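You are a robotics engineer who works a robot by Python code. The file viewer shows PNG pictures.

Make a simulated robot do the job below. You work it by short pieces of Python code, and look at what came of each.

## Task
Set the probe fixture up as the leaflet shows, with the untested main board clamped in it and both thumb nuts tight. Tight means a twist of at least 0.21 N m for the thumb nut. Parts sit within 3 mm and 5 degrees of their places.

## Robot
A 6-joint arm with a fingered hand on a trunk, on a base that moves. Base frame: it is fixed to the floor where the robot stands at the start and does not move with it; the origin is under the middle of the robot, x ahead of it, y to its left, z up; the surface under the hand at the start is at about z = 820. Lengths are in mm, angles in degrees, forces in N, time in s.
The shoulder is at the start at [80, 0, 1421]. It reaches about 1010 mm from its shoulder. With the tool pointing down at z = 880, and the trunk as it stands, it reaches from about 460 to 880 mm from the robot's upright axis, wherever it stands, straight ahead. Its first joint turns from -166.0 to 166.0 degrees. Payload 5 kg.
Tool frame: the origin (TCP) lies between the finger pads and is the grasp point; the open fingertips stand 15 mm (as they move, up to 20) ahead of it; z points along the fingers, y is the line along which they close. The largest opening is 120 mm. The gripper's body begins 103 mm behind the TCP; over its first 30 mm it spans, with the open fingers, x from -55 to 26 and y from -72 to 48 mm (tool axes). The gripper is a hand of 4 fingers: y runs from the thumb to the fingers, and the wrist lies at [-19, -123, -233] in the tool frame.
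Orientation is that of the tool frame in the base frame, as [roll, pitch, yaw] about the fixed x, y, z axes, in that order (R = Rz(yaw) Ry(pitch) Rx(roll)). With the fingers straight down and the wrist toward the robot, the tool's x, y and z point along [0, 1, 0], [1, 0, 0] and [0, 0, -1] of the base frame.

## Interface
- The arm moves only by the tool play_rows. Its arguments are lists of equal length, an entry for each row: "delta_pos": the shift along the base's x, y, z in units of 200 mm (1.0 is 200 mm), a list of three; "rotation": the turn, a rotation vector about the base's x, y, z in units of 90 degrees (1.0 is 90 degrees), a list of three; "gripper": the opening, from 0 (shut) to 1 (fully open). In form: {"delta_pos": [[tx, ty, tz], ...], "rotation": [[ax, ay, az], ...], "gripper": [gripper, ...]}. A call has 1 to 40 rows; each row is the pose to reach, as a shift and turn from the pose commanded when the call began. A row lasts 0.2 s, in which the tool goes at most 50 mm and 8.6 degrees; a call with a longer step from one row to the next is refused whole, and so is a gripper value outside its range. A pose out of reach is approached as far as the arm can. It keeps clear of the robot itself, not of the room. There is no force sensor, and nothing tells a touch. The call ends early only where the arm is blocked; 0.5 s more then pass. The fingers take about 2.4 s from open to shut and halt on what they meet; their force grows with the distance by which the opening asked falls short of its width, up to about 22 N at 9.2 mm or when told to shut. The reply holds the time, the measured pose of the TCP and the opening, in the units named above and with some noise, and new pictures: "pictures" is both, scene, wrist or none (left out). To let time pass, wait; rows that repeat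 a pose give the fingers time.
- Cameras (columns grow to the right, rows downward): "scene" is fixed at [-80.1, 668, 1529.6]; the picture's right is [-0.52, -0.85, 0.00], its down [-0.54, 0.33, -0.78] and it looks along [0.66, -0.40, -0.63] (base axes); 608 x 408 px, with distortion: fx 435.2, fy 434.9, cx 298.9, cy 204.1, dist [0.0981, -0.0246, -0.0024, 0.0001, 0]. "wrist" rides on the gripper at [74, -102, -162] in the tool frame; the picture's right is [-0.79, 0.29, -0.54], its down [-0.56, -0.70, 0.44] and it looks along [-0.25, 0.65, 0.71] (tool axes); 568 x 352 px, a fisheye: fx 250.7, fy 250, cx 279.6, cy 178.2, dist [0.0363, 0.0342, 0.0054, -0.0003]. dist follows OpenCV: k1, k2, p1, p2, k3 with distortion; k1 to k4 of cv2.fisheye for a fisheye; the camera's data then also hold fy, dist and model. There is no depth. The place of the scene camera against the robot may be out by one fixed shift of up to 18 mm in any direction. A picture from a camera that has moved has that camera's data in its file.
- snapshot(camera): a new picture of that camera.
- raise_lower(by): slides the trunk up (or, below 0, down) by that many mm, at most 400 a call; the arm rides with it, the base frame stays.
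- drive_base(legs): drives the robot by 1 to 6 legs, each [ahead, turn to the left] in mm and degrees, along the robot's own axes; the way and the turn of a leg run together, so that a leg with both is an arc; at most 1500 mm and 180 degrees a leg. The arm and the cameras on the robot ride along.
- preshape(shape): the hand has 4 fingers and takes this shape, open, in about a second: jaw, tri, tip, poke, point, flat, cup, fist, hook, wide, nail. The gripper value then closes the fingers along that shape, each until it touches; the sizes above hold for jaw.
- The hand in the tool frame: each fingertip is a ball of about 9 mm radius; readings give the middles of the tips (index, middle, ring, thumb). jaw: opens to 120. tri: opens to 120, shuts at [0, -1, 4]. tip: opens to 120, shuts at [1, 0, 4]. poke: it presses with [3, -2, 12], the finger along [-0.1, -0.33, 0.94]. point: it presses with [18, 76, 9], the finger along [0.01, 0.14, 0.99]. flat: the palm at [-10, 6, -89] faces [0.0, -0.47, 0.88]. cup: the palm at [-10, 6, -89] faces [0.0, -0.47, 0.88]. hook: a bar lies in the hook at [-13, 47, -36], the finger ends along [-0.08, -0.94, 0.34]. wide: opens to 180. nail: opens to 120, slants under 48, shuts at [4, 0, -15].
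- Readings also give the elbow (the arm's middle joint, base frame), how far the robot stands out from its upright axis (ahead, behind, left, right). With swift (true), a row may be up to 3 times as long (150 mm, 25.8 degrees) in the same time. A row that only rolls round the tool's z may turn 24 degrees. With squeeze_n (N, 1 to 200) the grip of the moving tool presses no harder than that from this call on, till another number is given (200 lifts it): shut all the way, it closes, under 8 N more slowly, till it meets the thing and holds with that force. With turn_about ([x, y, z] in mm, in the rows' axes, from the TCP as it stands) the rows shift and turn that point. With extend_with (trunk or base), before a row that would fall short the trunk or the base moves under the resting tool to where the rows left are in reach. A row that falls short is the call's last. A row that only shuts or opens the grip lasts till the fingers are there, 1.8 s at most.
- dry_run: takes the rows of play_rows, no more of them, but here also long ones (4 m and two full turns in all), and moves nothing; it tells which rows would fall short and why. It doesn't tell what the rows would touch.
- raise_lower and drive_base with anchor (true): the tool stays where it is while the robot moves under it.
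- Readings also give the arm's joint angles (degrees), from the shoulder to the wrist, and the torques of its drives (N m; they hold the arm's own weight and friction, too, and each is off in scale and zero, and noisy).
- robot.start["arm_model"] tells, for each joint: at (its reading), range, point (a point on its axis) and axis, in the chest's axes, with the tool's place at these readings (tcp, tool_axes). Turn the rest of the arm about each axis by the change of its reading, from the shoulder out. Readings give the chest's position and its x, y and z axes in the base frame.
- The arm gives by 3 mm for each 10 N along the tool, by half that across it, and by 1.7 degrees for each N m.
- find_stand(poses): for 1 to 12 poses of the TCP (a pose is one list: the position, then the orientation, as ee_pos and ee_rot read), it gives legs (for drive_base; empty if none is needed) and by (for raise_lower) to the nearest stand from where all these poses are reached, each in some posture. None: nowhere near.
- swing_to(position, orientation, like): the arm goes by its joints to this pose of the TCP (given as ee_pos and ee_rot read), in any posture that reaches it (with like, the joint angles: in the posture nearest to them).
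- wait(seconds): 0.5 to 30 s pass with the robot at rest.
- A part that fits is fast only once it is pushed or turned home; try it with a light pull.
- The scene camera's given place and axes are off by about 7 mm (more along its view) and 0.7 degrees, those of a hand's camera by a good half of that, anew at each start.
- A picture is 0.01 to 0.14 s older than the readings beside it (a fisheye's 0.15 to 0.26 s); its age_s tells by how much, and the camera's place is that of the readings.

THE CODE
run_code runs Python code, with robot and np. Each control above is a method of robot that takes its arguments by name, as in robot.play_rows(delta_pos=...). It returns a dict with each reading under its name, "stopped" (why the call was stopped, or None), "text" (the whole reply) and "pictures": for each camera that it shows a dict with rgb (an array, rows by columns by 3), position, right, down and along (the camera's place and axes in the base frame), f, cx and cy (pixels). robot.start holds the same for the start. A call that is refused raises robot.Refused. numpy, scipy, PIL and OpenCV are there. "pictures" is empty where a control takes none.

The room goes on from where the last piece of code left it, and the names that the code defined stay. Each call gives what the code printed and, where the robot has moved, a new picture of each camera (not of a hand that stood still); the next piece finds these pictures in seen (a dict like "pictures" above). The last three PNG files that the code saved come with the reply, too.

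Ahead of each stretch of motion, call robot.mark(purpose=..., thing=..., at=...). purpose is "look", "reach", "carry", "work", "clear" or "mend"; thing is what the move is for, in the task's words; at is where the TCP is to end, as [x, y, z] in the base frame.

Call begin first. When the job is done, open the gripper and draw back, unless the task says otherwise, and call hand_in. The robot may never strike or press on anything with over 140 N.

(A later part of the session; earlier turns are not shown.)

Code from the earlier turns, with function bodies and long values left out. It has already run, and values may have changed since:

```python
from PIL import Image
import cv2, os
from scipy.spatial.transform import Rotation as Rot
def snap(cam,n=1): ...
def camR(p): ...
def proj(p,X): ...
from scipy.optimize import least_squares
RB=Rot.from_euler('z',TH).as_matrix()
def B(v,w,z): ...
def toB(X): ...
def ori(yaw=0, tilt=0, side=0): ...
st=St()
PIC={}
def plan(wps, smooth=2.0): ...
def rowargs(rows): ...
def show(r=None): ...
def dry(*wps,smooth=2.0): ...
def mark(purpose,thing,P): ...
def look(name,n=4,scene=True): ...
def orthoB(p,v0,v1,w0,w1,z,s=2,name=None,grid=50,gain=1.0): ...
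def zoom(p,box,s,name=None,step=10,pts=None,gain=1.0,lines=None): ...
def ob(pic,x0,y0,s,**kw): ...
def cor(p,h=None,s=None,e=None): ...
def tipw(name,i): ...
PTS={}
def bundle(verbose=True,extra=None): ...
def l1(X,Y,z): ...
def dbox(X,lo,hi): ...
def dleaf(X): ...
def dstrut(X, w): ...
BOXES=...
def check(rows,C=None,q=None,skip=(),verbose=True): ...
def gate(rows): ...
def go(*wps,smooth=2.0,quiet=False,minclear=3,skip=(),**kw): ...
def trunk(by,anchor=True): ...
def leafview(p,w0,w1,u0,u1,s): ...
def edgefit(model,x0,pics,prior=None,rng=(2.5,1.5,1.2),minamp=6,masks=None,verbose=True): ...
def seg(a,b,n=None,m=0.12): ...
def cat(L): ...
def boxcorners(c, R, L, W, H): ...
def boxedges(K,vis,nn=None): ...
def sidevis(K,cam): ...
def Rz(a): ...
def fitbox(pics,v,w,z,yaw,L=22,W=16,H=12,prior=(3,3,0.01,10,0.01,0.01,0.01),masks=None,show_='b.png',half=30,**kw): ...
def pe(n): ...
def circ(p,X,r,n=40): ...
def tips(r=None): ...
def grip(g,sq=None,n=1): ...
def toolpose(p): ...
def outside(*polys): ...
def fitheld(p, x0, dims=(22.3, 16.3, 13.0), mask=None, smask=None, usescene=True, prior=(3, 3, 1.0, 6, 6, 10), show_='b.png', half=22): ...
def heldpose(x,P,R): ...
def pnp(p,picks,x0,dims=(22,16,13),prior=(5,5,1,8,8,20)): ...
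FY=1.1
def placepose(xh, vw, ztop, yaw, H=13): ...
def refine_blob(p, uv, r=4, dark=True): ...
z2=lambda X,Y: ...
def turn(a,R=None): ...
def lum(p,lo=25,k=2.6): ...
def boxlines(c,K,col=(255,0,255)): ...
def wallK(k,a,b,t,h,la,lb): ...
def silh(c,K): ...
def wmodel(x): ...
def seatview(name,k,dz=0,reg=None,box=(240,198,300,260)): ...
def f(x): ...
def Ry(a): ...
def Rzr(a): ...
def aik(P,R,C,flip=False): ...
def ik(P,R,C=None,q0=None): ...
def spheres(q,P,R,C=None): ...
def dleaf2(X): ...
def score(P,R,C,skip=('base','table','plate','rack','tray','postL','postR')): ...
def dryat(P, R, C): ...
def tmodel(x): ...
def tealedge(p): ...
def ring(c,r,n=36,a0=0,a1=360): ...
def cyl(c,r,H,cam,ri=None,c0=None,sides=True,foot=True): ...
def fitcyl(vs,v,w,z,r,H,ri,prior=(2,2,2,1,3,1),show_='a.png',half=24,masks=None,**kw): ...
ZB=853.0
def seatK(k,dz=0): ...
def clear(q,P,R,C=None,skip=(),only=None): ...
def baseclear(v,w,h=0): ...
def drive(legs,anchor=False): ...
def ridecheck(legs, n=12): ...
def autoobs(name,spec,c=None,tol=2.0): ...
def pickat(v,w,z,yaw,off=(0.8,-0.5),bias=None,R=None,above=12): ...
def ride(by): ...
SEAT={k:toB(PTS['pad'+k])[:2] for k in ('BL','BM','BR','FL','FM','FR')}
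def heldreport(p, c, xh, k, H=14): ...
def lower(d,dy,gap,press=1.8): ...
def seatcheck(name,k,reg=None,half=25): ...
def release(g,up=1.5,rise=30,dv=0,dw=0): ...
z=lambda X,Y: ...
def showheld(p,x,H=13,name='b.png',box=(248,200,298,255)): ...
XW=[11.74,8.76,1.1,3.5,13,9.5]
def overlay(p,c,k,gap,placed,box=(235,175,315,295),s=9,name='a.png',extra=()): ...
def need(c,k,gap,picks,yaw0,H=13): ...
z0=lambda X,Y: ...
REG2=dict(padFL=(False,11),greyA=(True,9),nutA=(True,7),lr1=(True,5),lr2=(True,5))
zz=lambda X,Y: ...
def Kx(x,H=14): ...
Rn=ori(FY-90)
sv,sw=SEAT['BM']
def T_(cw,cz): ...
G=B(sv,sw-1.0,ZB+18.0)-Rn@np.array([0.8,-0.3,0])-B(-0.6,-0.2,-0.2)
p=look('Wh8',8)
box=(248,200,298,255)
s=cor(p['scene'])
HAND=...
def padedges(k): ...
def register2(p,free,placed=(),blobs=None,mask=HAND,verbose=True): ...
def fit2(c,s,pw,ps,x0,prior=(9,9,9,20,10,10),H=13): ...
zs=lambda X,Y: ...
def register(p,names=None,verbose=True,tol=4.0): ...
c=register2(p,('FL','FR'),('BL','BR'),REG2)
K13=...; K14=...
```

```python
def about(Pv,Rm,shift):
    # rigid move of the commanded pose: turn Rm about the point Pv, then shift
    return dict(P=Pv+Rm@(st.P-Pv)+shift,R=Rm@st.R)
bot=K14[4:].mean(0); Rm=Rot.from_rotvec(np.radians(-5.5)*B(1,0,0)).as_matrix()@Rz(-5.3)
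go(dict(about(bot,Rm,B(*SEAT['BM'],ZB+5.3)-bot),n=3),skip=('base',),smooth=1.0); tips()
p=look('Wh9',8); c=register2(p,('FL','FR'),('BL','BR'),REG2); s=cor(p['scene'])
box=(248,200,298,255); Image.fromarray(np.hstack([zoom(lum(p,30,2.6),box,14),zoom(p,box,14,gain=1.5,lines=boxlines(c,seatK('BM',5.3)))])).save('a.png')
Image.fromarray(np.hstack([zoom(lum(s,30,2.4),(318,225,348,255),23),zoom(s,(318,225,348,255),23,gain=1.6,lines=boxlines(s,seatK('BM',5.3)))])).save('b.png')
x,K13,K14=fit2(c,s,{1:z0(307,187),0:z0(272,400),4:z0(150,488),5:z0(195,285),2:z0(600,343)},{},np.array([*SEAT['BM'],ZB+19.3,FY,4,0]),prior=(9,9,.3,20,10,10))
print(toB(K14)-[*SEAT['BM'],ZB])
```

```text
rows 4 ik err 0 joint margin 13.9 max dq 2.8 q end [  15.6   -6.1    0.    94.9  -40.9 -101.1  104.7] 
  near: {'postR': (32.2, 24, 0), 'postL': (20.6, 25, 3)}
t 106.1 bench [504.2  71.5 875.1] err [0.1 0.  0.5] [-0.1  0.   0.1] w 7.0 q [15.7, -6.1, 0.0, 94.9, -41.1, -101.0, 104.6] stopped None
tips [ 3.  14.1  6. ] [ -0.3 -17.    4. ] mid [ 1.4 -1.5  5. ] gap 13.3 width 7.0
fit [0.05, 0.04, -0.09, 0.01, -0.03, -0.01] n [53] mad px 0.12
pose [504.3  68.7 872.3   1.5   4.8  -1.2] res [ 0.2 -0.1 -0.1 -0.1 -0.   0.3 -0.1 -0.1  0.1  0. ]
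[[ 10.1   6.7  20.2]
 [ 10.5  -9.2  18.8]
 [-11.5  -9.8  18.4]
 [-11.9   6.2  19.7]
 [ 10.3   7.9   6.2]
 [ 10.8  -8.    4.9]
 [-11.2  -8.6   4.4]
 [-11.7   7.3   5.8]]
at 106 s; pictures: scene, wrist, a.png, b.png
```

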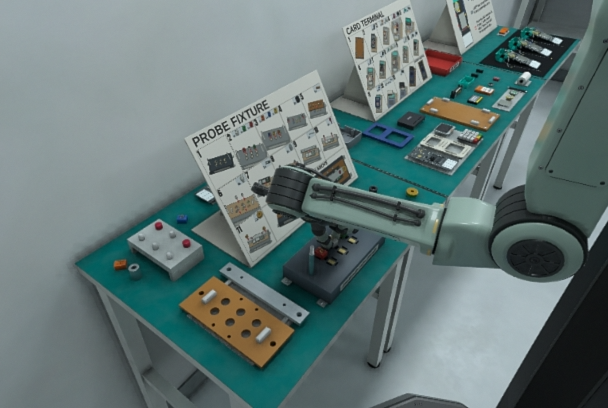

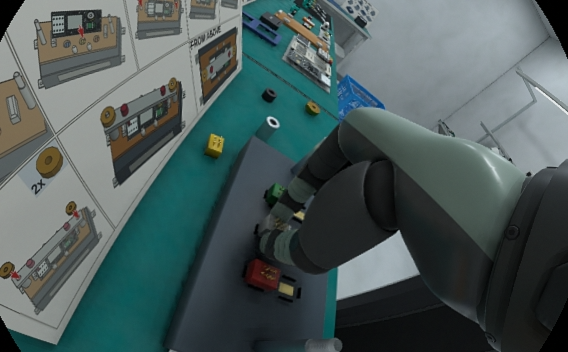

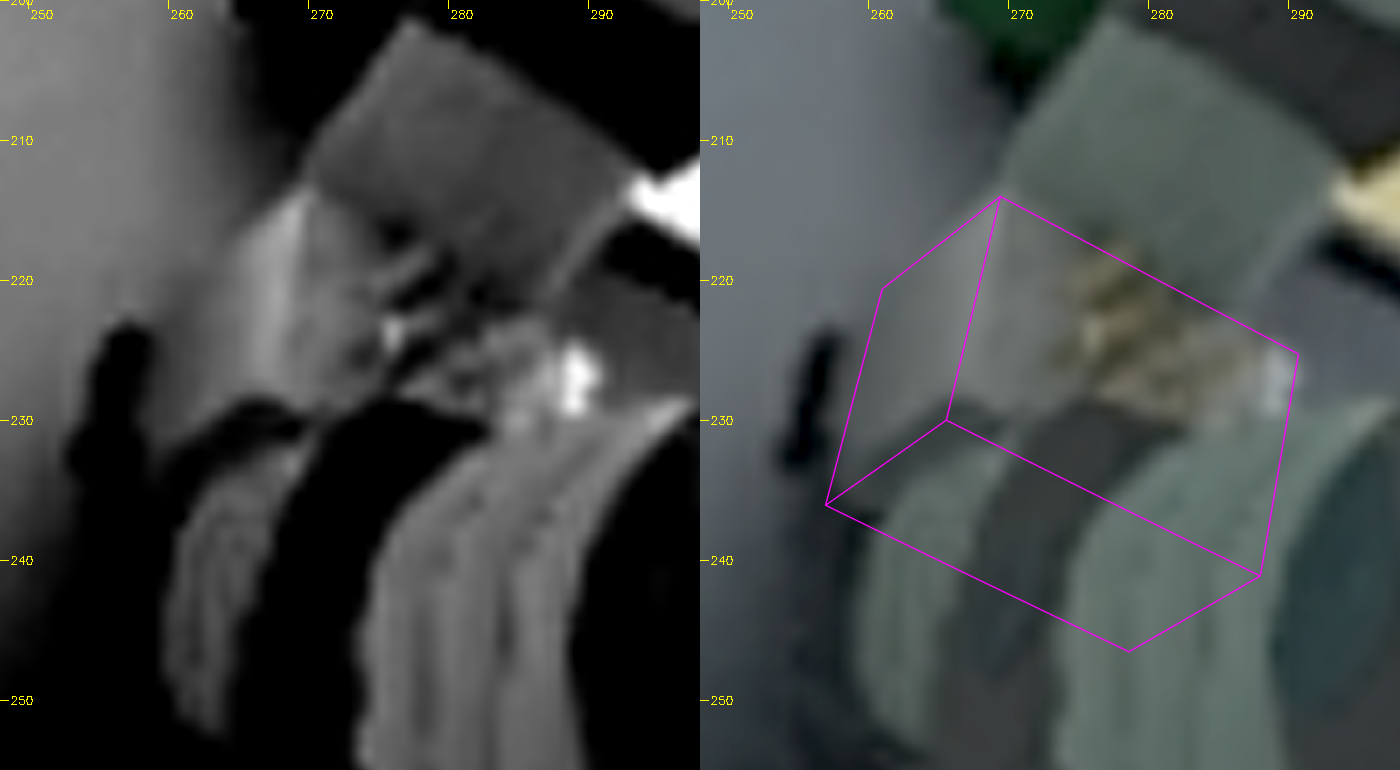

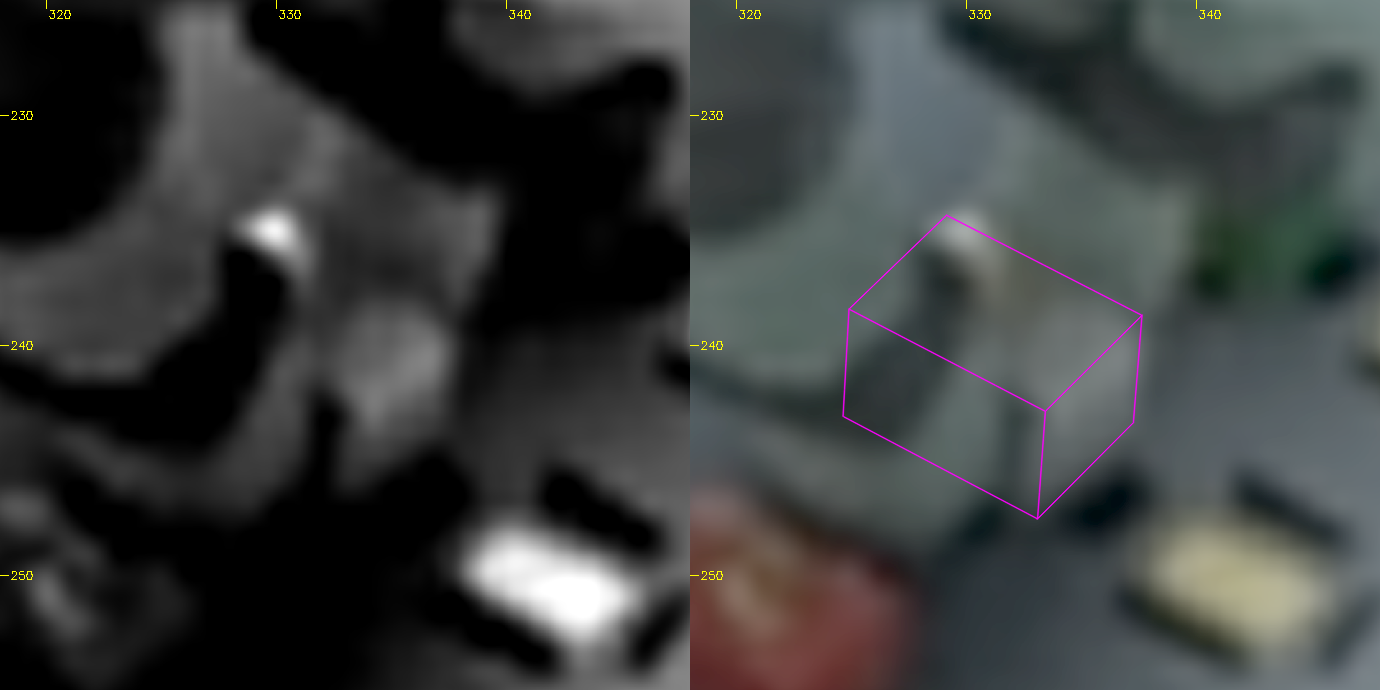

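```python
P0=st.P.copy()
go(dict(P=P0+B(0.4,0.15,-1),v=1.5),dict(P=P0+B(0.4,0.15,-6.8),v=2),smooth=1.0,skip=('base','postL'),quiet=True); show(); tips()
p=look('Wh10',6); c=register2(p,('FL','FR'),('BL','BR'),REG2); s=cor(p['scene'])
Image.fromarray(np.hstack([zoom(lum(p,30,2.6),box,14),zoom(p,box,14,gain=1.5,lines=boxlines(c,seatK('BM',0)))])).save('a.png')
Image.fromarray(np.hstack([zoom(lum(s,30,2.4),(318,225,348,255),23),zoom(s,(318,225,348,255),23,gain=1.6,lines=boxlines(s,seatK('BM',0)))])).save('b.png')
```

```text
t 107.4 bench [503.7  71.1 871.5] err [-0.7 -0.5  3.7] [ 0.2 -0.  -0. ] w 7.0 q [15.9, -5.9, 0.0, 94.1, -40.8, -100.2, 104.9] stopped None
tips [ 3.  14.1  6. ] [ -1.2 -15.9   3.9] mid [ 0.9 -0.9  5. ] gap 12.4 width 7.0
fit [-0.0, 0.05, -0.03, 0.01, -0.01, -0.01] n [50] mad px 0.13
at 107 s; pictures: scene, wrist, a.png, b.png
```

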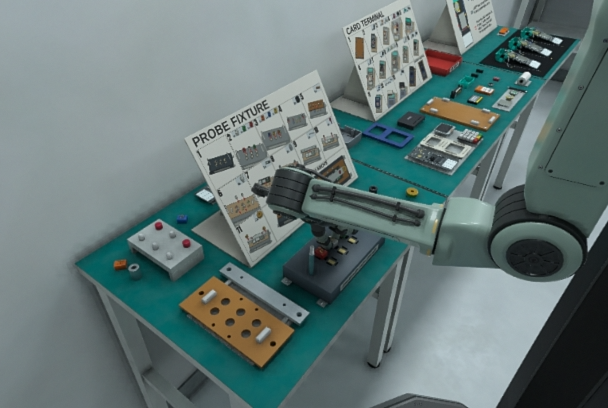

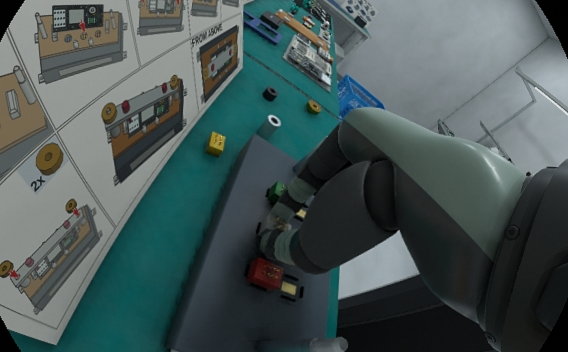

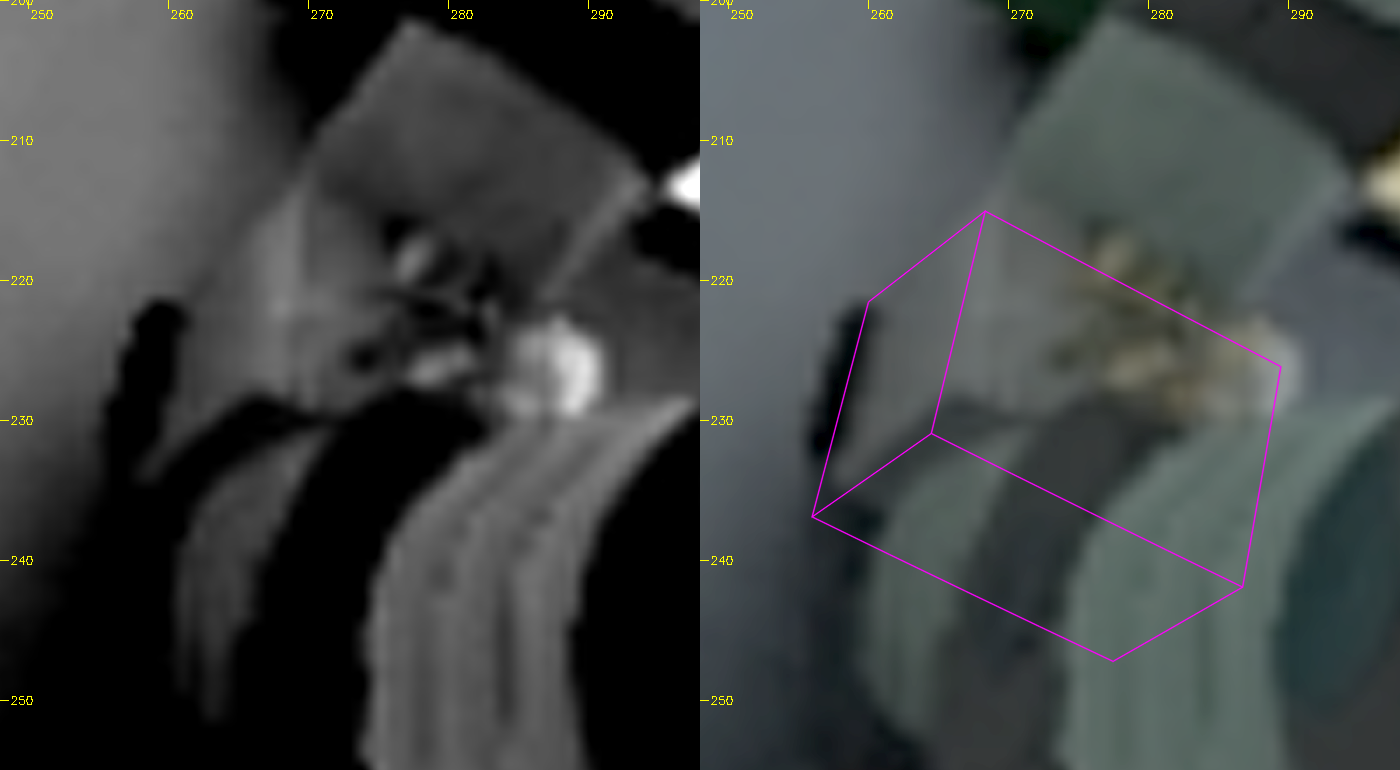

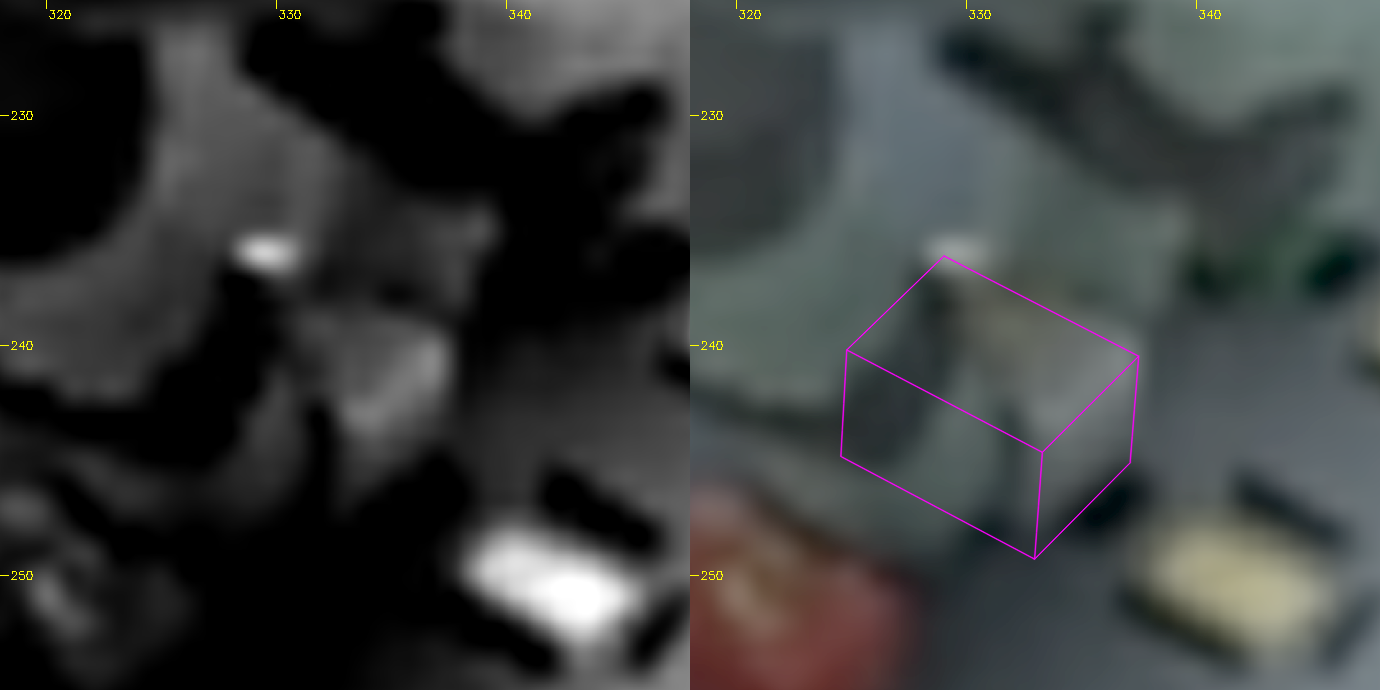

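```python
mark('clear','white probe block',st.P+[0,0,60])
P1=release(0.19,up=2.6); tips()
go(dict(P=P1+B(0,1,22),v=10),dict(P=P1+B(8,10,68),R=Rn,g=0.23),skip=('base',),smooth=1.5)
p=look('Wh11',5); c=register2(p,('FL','FR'),('BL','BR','BM'),REG2)
u=proj(c,seatK('BM')).mean(0).round(); overlay(p,c,'BM',0,('BL','BR'),box=(u[0]-30,u[1]-45,u[0]+30,u[1]+55),s=12)
s=cor(p['scene']); Image.fromarray(np.hstack([zoom(s,(310,225,352,263),17,gain=1.6,lines=[l for k in('BL','BM','BR') for l in boxlines(s,seatK(k))]),zoom(s,(310,225,352,263),17,gain=1.4)])).save('b.png')
```

```text
tips [ 0.6 19.7  4.1] [ -0.1 -22.1   1.8] mid [ 0.2 -1.2  2.9] gap 23.9 width 26.6
rows 5 ik err 0 joint margin 9.2 max dq 7.0 q end [  17.6   -7.1    0.   108.7  -37.9 -105.8   91.6] 
  near: {'postL': (20.0, 25, 0)}
t 110.4 bench [512.   80.2 939.3] err [-0.4 -1.4  0.9] [-0.3 -0.2 -0. ] w 27.8 q [17.8, -7.4, 0.0, 109.1, -38.2, -105.6, 91.5] stopped None
fit [0.09, 0.04, -0.01, -0.0, -0.03, 0.01] n [64] mad px 0.11
at 110 s; pictures: scene, wrist, a.png, b.png
```

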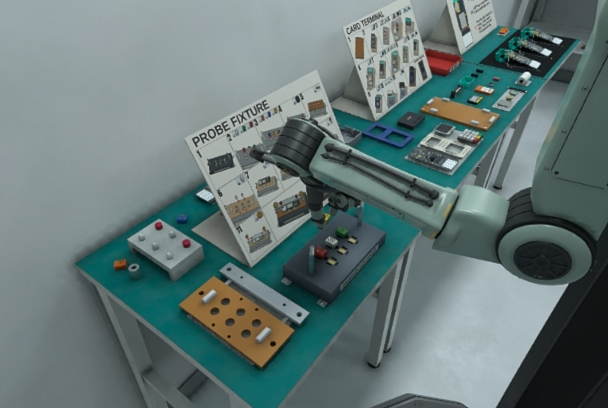

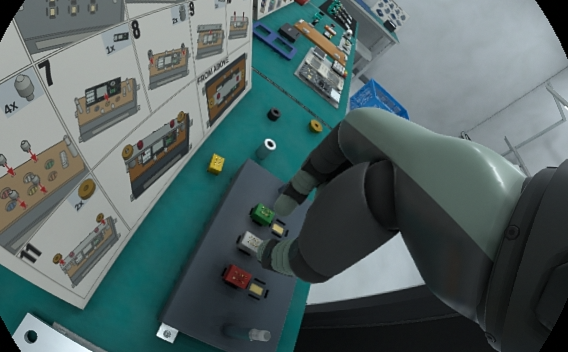

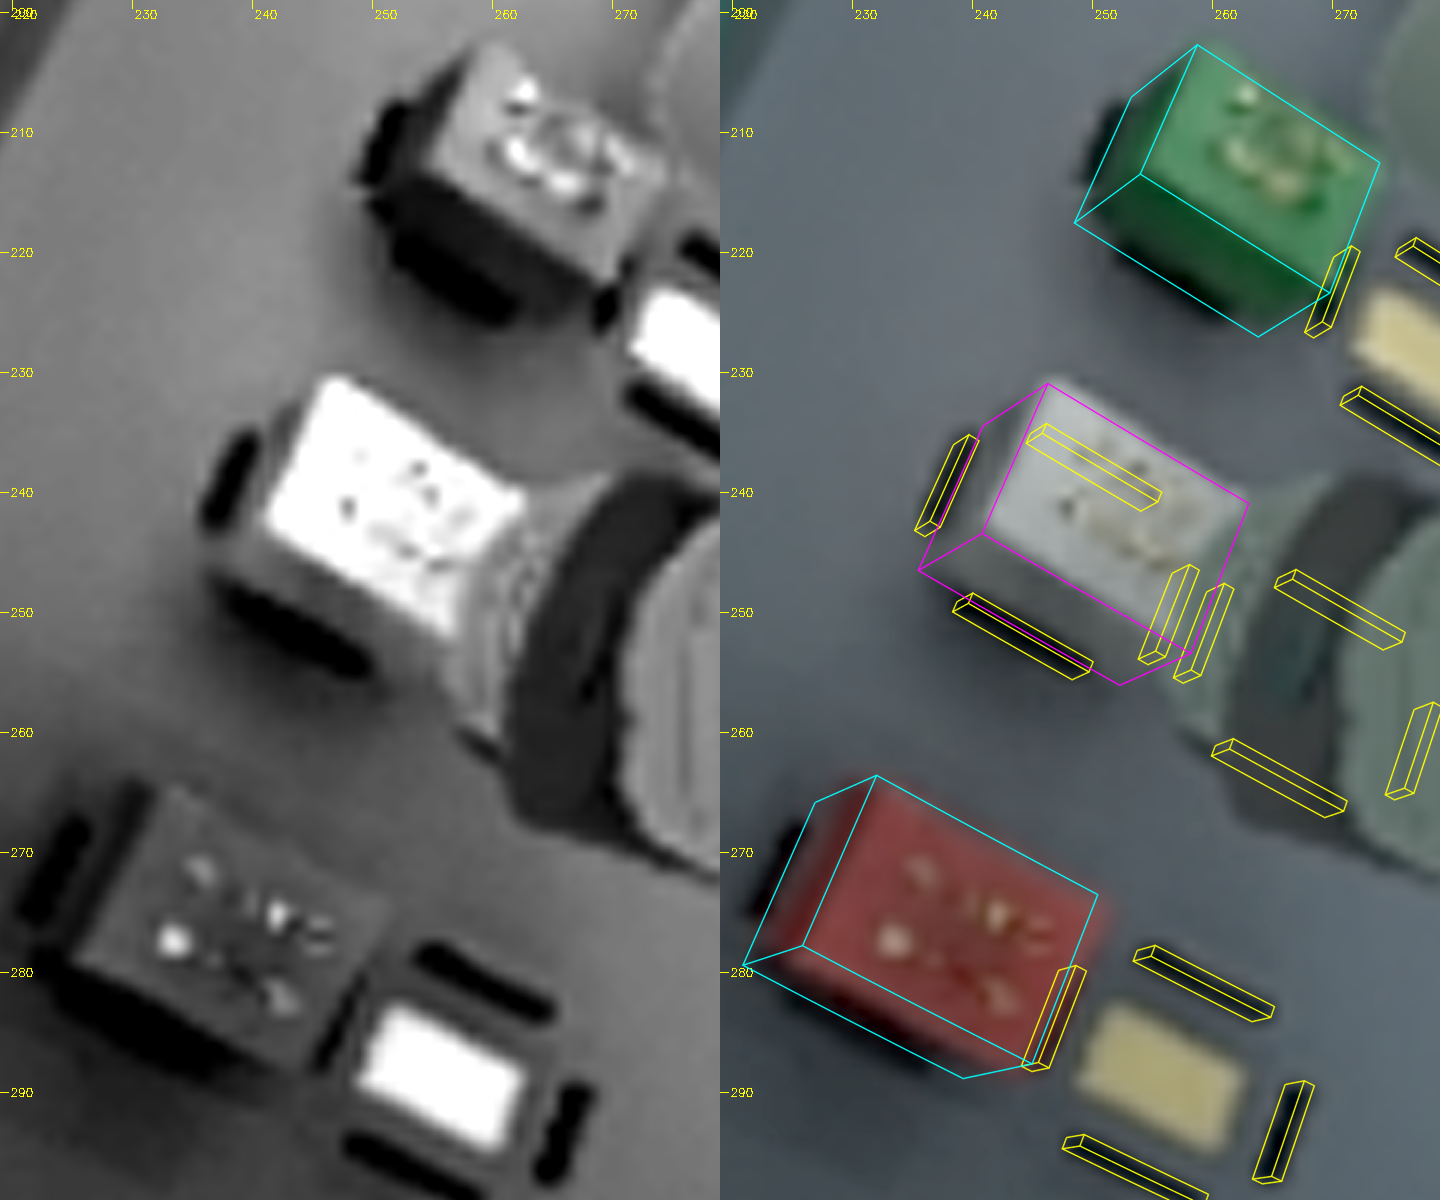

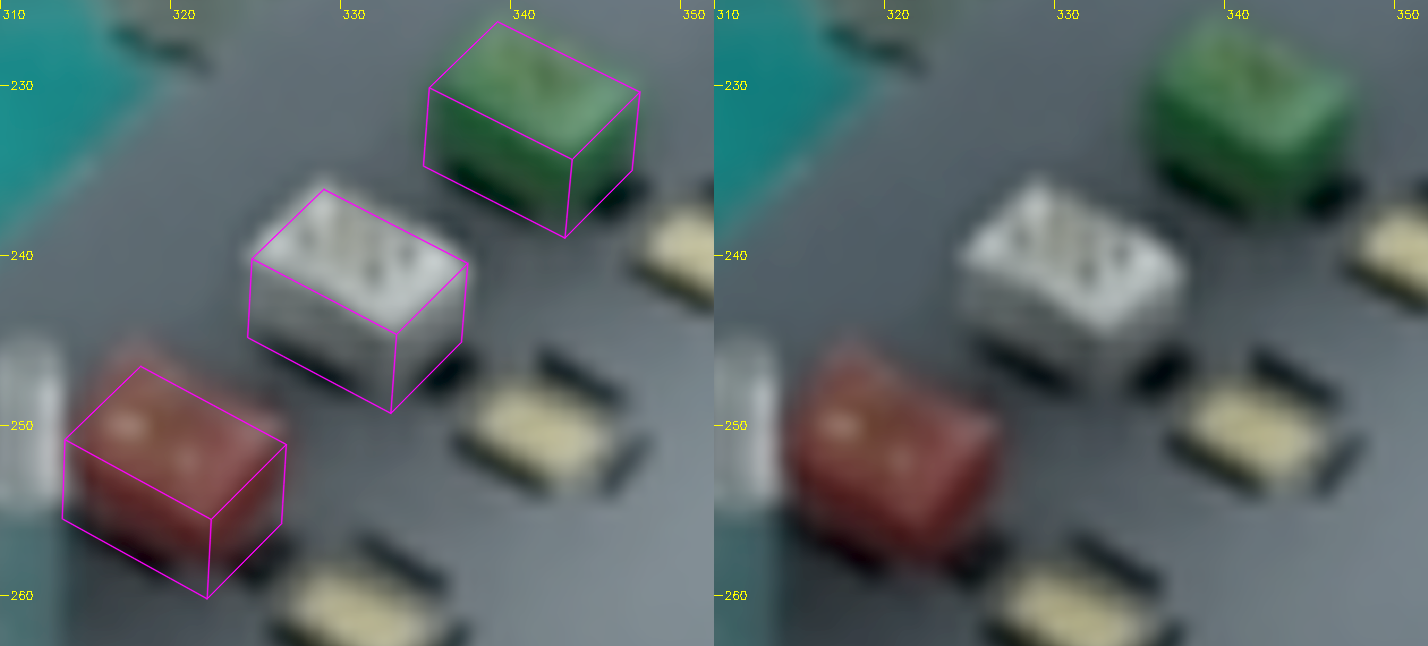

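```python
sN=cor(snap('scene',12))
ims=[zoom(q,(308,240,334,266),18,gain=1.5,lines=boxlines(sN,seatK('BL'))) for q in (PIC['Wh6']['scene'],PIC['Wh7']['scene'],sN)]
ims2=[zoom(lum(q,20,2.6),(308,240,334,266),18) for q in (PIC['Wh6']['scene'],PIC['Wh7']['scene'],sN)]
Image.fromarray(np.vstack([np.hstack(ims),np.hstack(ims2)])).save('a.png')
ims=[];ims2=[]
for n in ('Wh6','Wh11'):
    q=PIC[n]; cq=register2(q,('FL','FR'),('BL','BR','BM'),REG2,verbose=False); u=proj(cq,seatK('BL')).mean(0).round(); bx=(u[0]-20,u[1]-20,u[0]+20,u[1]+20); print(bx)
    ims.append(zoom(q,bx,16,gain=1.6,lines=boxlines(cq,seatK('BL')))); ims2.append(zoom(lum(q,15,3.2),bx,16))
Image.fromarray(np.vstack([np.hstack(ims),np.hstack(ims2)])).save('b.png')
```

```text
(np.float64(216.0), np.float64(255.0), np.float64(256.0), np.float64(295.0))
(np.float64(216.0), np.float64(256.0), np.float64(256.0), np.float64(296.0))
at 110 s; pictures: a.png, b.png
```

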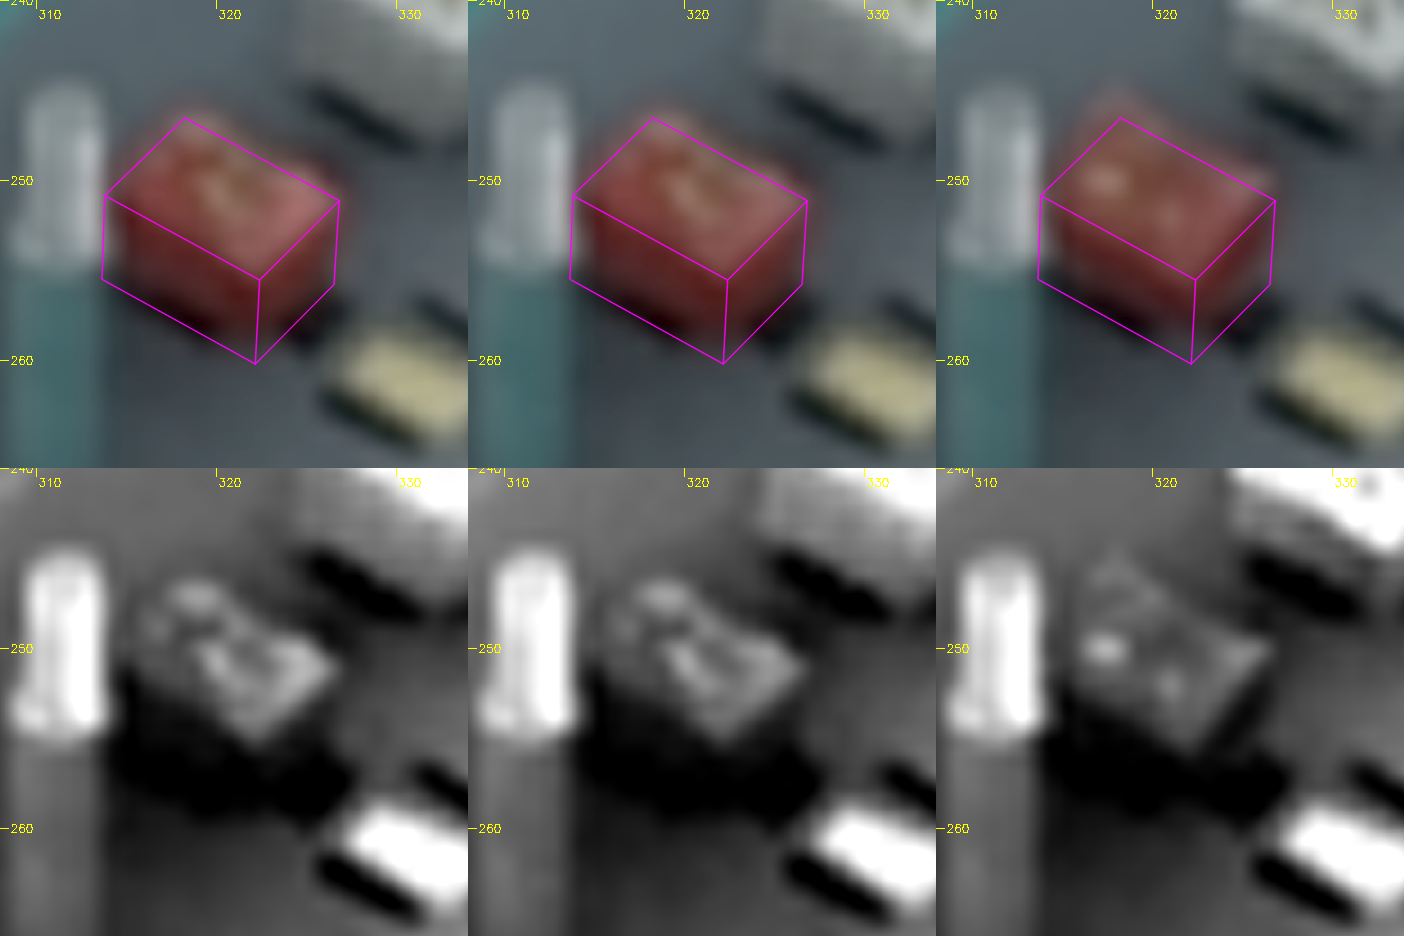

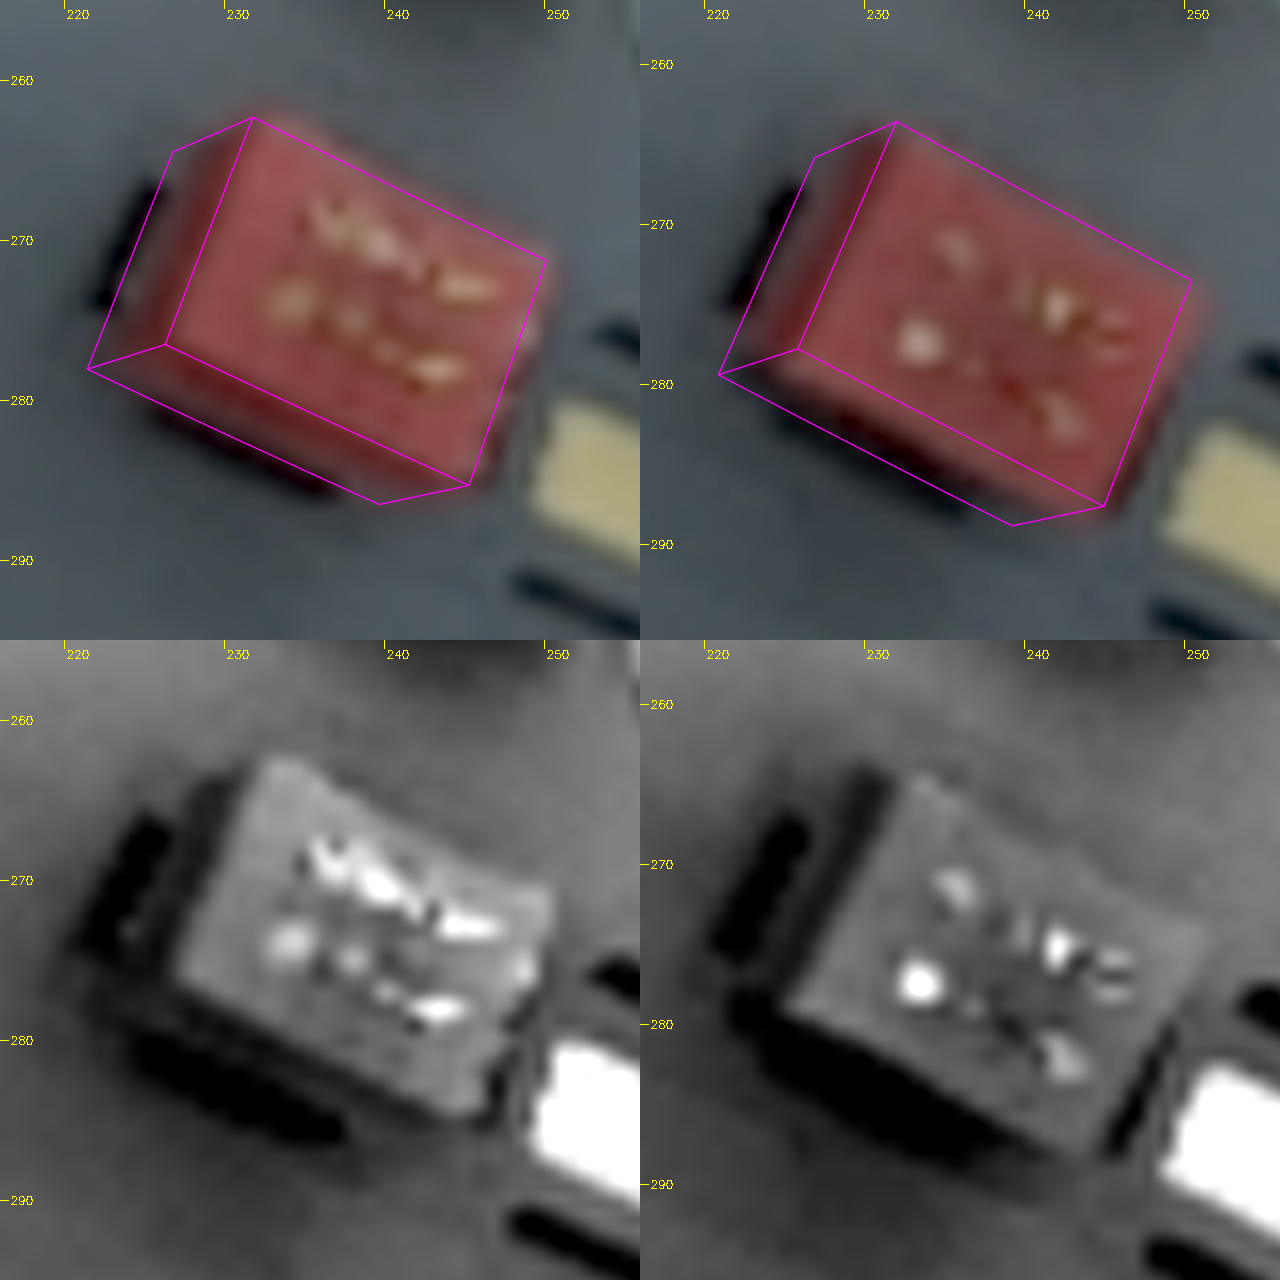

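```python
q=PIC['Wh11']; cq=register2(q,('FL','FR'),('BL','BR','BM'),REG2,verbose=False)
zw=lambda X,Y:(216+(X-640)/16,256+(Y-640)/16); zs=lambda X,Y:(308+(X-936)/18,240+(Y-468)/18)
x,K13,K14=fit2(cq,sN,{1:zw(905,768),0:zw(783,1012),3:zw(1095,1165),2:zw(1215,925)},{1:zs(1112,550),2:zs(1277,650),3:zs(1190,750)},np.array([*SEAT['BL'],868,FY,-8,0]))
print(toB(K14)-[*SEAT['BL'],ZB])
q6=PIC['Wh6']; c6=register2(q6,('FL','FR'),('BL','BR','BM'),REG2,verbose=False); zw6=lambda X,Y:(216+X/16,255+(Y-640)/16); zs6=lambda X,Y:(308+X/18,240+(Y-468)/18)
x6,_,K6=fit2(c6,sN,{1:zw6(265,750),0:zw6(175,980),3:zw6(470,1122),2:zw6(556,890)},{2:zs6(340,667),3:zs6(255,745)},np.array([*SEAT['BL'],868,FY,0,0]))
print(toB(K6)-[*SEAT['BL'],ZB])
# the hand's shape, seen from the side in the fixed camera
ims=[]
for n in ('G7','R10'):
    q=PIC[n]; s=cor(q['scene']); P,R=toolpose(q); L=[]
    for y in range(-80,81,20): L.append((proj(s,[P+R@[0,y,z_] for z_ in (20,-130)]),(255,255,0)))
    for z_ in range(-120,21,20): L.append((proj(s,[P+R@[0,y,z_] for y in (-80,80)]),(255,255,0)))
    u=proj(s,P+R@[0,0,-50])[0].round(); ims.append(zoom(s,(u[0]-36,u[1]-38,u[0]+36,u[1]+38),10,gain=1.7,lines=L,pts=proj(s,P)))
Image.fromarray(np.hstack(ims)).save('a.png')
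```

```text
pose [504.6 112.  869.8   2.1 -15.9  -0.9] res [ 0.3  0.3  0.4 -0.4  0.1 -0.4 -0.3  0.3 -0.2  0.7 -0.7 -0.3 -0.1 -0. ]
[[ 11.1   9.7  14.8]
 [ 11.6  -5.7  19.2]
 [-10.4  -6.5  18.8]
 [-10.9   8.8  14.4]
 [ 11.4   5.9   1.3]
 [ 12.   -9.5   5.7]
 [-10.  -10.4   5.4]
 [-10.6   5.    1. ]]
pose [504.2 110.1 868.    1.2  -2.4  -2.8] res [ 0.  -0.  -0.1 -0.1  0.1 -0.1 -0.2  0.3  0.  -0.3  0.3  0. ]
[[ 10.8   8.   15.2]
 [ 11.1  -8.   15.9]
 [-10.9  -8.5  14.8]
 [-11.2   7.5  14.1]
 [ 11.5   7.4   1.2]
 [ 11.8  -8.6   1.9]
 [-10.2  -9.1   0.8]
 [-10.5   6.9   0.2]]
at 110 s; pictures: a.png
```

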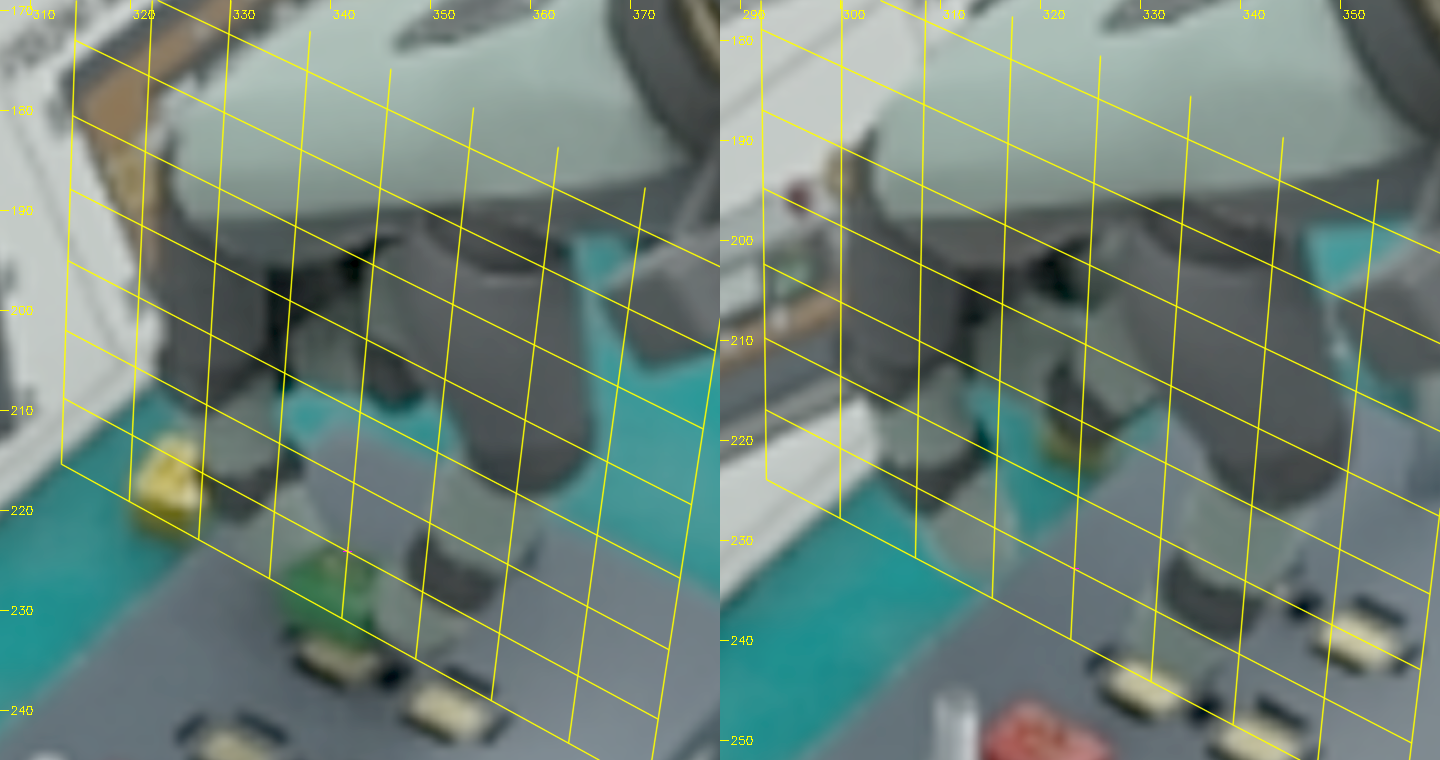

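```python
HS=[((0,-17,5),10),((0,15,5),10),((0,-27,-17),12),((0,27,-15),11),((0,-38,-55),15.5),((0,38,-42),12),((-2,-33,-78),18),((0,41,-70),13),
    ((-12,-4,-56),11),((-33,-8,-65),10),((-14,22,-48),12),((-36,20,-55),12),((-14,42,-68),12),((-36,40,-72),12),
    ((2,18,-105),26),((-32,18,-108),26),((0,-25,-112),24),((-30,-25,-125),28),((-19,-60,-150),38),((-19,-82,-178),42),
    ((74,-102,-162),12),((82,-116,-177),22),((50,-100,-170),12),((25,-90,-170),12)]
HSP=np.array([h[0] for h in HS],float); HSR=np.array([h[1] for h in HS],float)
def dpost(X,v,w): return np.hypot(np.maximum(np.hypot(X[:,0]-v,X[:,1]-w)-4.5,0),np.maximum(X[:,2]-932,0))
BOXES.pop('postL',None); BOXES.pop('postR',None)
def clear(q,P,R,C=None,skip=(),only=None):
    X,r=spheres(q,P,R,C); D=dict(leaf=dleaf(X),sL=dstrut(X,122),sR=dstrut(X,-130),wall=928-0.02*X[:,1]-X[:,0],leaf2=dleaf2(X),postL=dpost(X,488.7,162),postR=dpost(X,492,-22))
    for k,(lo,hi) in BOXES.items(): D[k]=dbox(X,lo,hi)
    D['table']=np.where(np.isin(np.arange(len(X)),[19,20]),999,X[:,2]-820)
    return {k:(round(float((d-r).min()),1),int((d-r).argmin())) for k,d in D.items() if k not in skip}
def Rv(a): return Rot.from_rotvec(np.radians(a)*B(1,0,0)).as_matrix()
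def Rw(a): return Rot.from_rotvec(np.radians(a)*B(0,1,0)).as_matrix()
sv,sw=SEAT['BL']
Rr=Rv(-10)@Rw(12)@ori(FY-90-3); print(toB(Rr[:,1])*100,toB(Rr[:,2])*100)
G=B(sv+0.3,sw+1.4,ZB+16.2)-Rr@np.array([0.8,-0.6,4.3])-B(-0.6,-0.6,0.3)
up_=-Rv(-12)@np.array([0,0,-1.])
wps=[dict(P=G+up_*32,R=Rr,g=0.18,v=20),dict(P=G,v=7)]
check(plan(wps)); 
mark('mend','red probe block',G)
go(*wps,skip=('base',),smooth=1.5); tips()
p=look('Rd1',4); c=register2(p,('FL',),('BL','BR','BM'),REG2); s=cor(p['scene'])
Image.fromarray(np.hstack([zoom(p,(240,185,305,260),10,gain=1.5),zoom(s,(300,230,345,271),18,gain=1.6)[:738].repeat(1,0)[np.minimum(np.arange(750),737)]])).save('a.png')
```

```text
[ -3.2 -98.3  18. ] [-20.8 -17.  -96.3]
rows 10 ik err 0.4 joint margin -0.4 max dq 7.0 q end [   9.5    2.8    0.    82.6  -41.7 -111.8  102.5] 
  near: {'postL': (9.2, 21, 4), 'base': (-1.6, 19, 9)}
Traceback (most recent call last):
  File "code72", line 22, in <module>
    go(*wps,skip=('base',),smooth=1.5); tips()
    ~~^^^^^^^^^^^^^^^^^^^^^^^^^^^^^^^^
  File "code13", line 46, in go
    rows=plan(wps,smooth); gate(rows)
                           ~~~~^^^^^^
  File "code13", line 44, in gate
    if not t.startswith('every row is in reach'): raise RuntimeError(t)
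                                                  ^^^^^^^^^^^^^^^^^^^^^
RuntimeError: would fall short: row 4 (row 4: joint 5 at its end (1 is at the shoulder); short by 5.0 mm and 2.0 degrees; another posture of the arm reaches the last pose; with extend_with the robot looks for a place from which the rows are in reach)
fingertips at the last pose, as now bent (base frame): [[443.0, 256.0, 872.0], [431.0, 291.0, 928.0], [411.0, 292.0, 941.0], [428.0, 300.0, 866.0]]
at 110 s; pictures: scene, wrist
```

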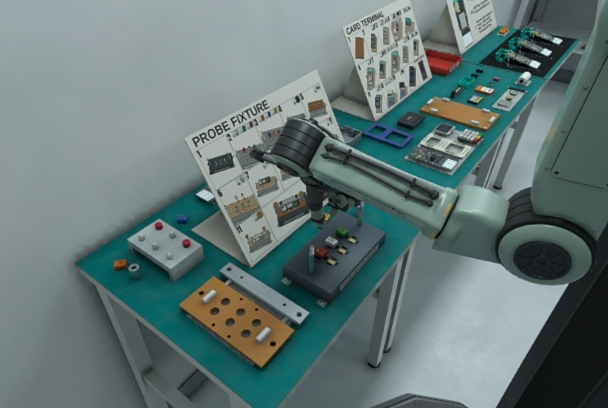

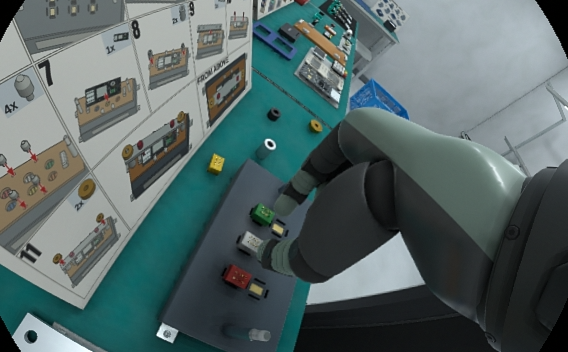

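```python
Rr=Rv(-10)@Rw(8)@ori(FY-90-2)
G=B(sv+0.3,sw+1.4,ZB+16.2)-Rr@np.array([0.8,-0.6,4.3])-B(-0.6,-0.6,0.3)
wps=[dict(P=G+up_*30,R=Rr,g=0.18,v=20),dict(P=G,v=7)]
mark('mend','red probe block',G)
go(*wps,skip=('base',),smooth=1.5); tips()
p=look('Rd1',4); s=cor(p['scene'])
zoom(p,(240,185,305,260),10,'a.png',gain=1.5); zoom(s,(300,230,345,271),18,'b.png',gain=1.6)
```

```text
rows 9 ik err 0 joint margin 2.0 max dq 6.4 q end [   8.5    0.2    0.    85.9  -42.4 -109.3  104. ] 
  near: {'postL': (4.5, 23, 6)}
t 112.6 bench [504.  112.2 874.4] err [-1.  -0.4  1.1] [ 0.1 -0.2  0.1] w 19.4 q [8.3, 0.1, 0.0, 86.4, -42.4, -109.4, 104.1] stopped None
tips [ 0.9 20.3  5. ] [  0.  -19.9   4.4] mid [0.5 0.2 4.7] gap 22.2 width 19.4
at 113 s; pictures: scene, wrist, a.png, b.png
```

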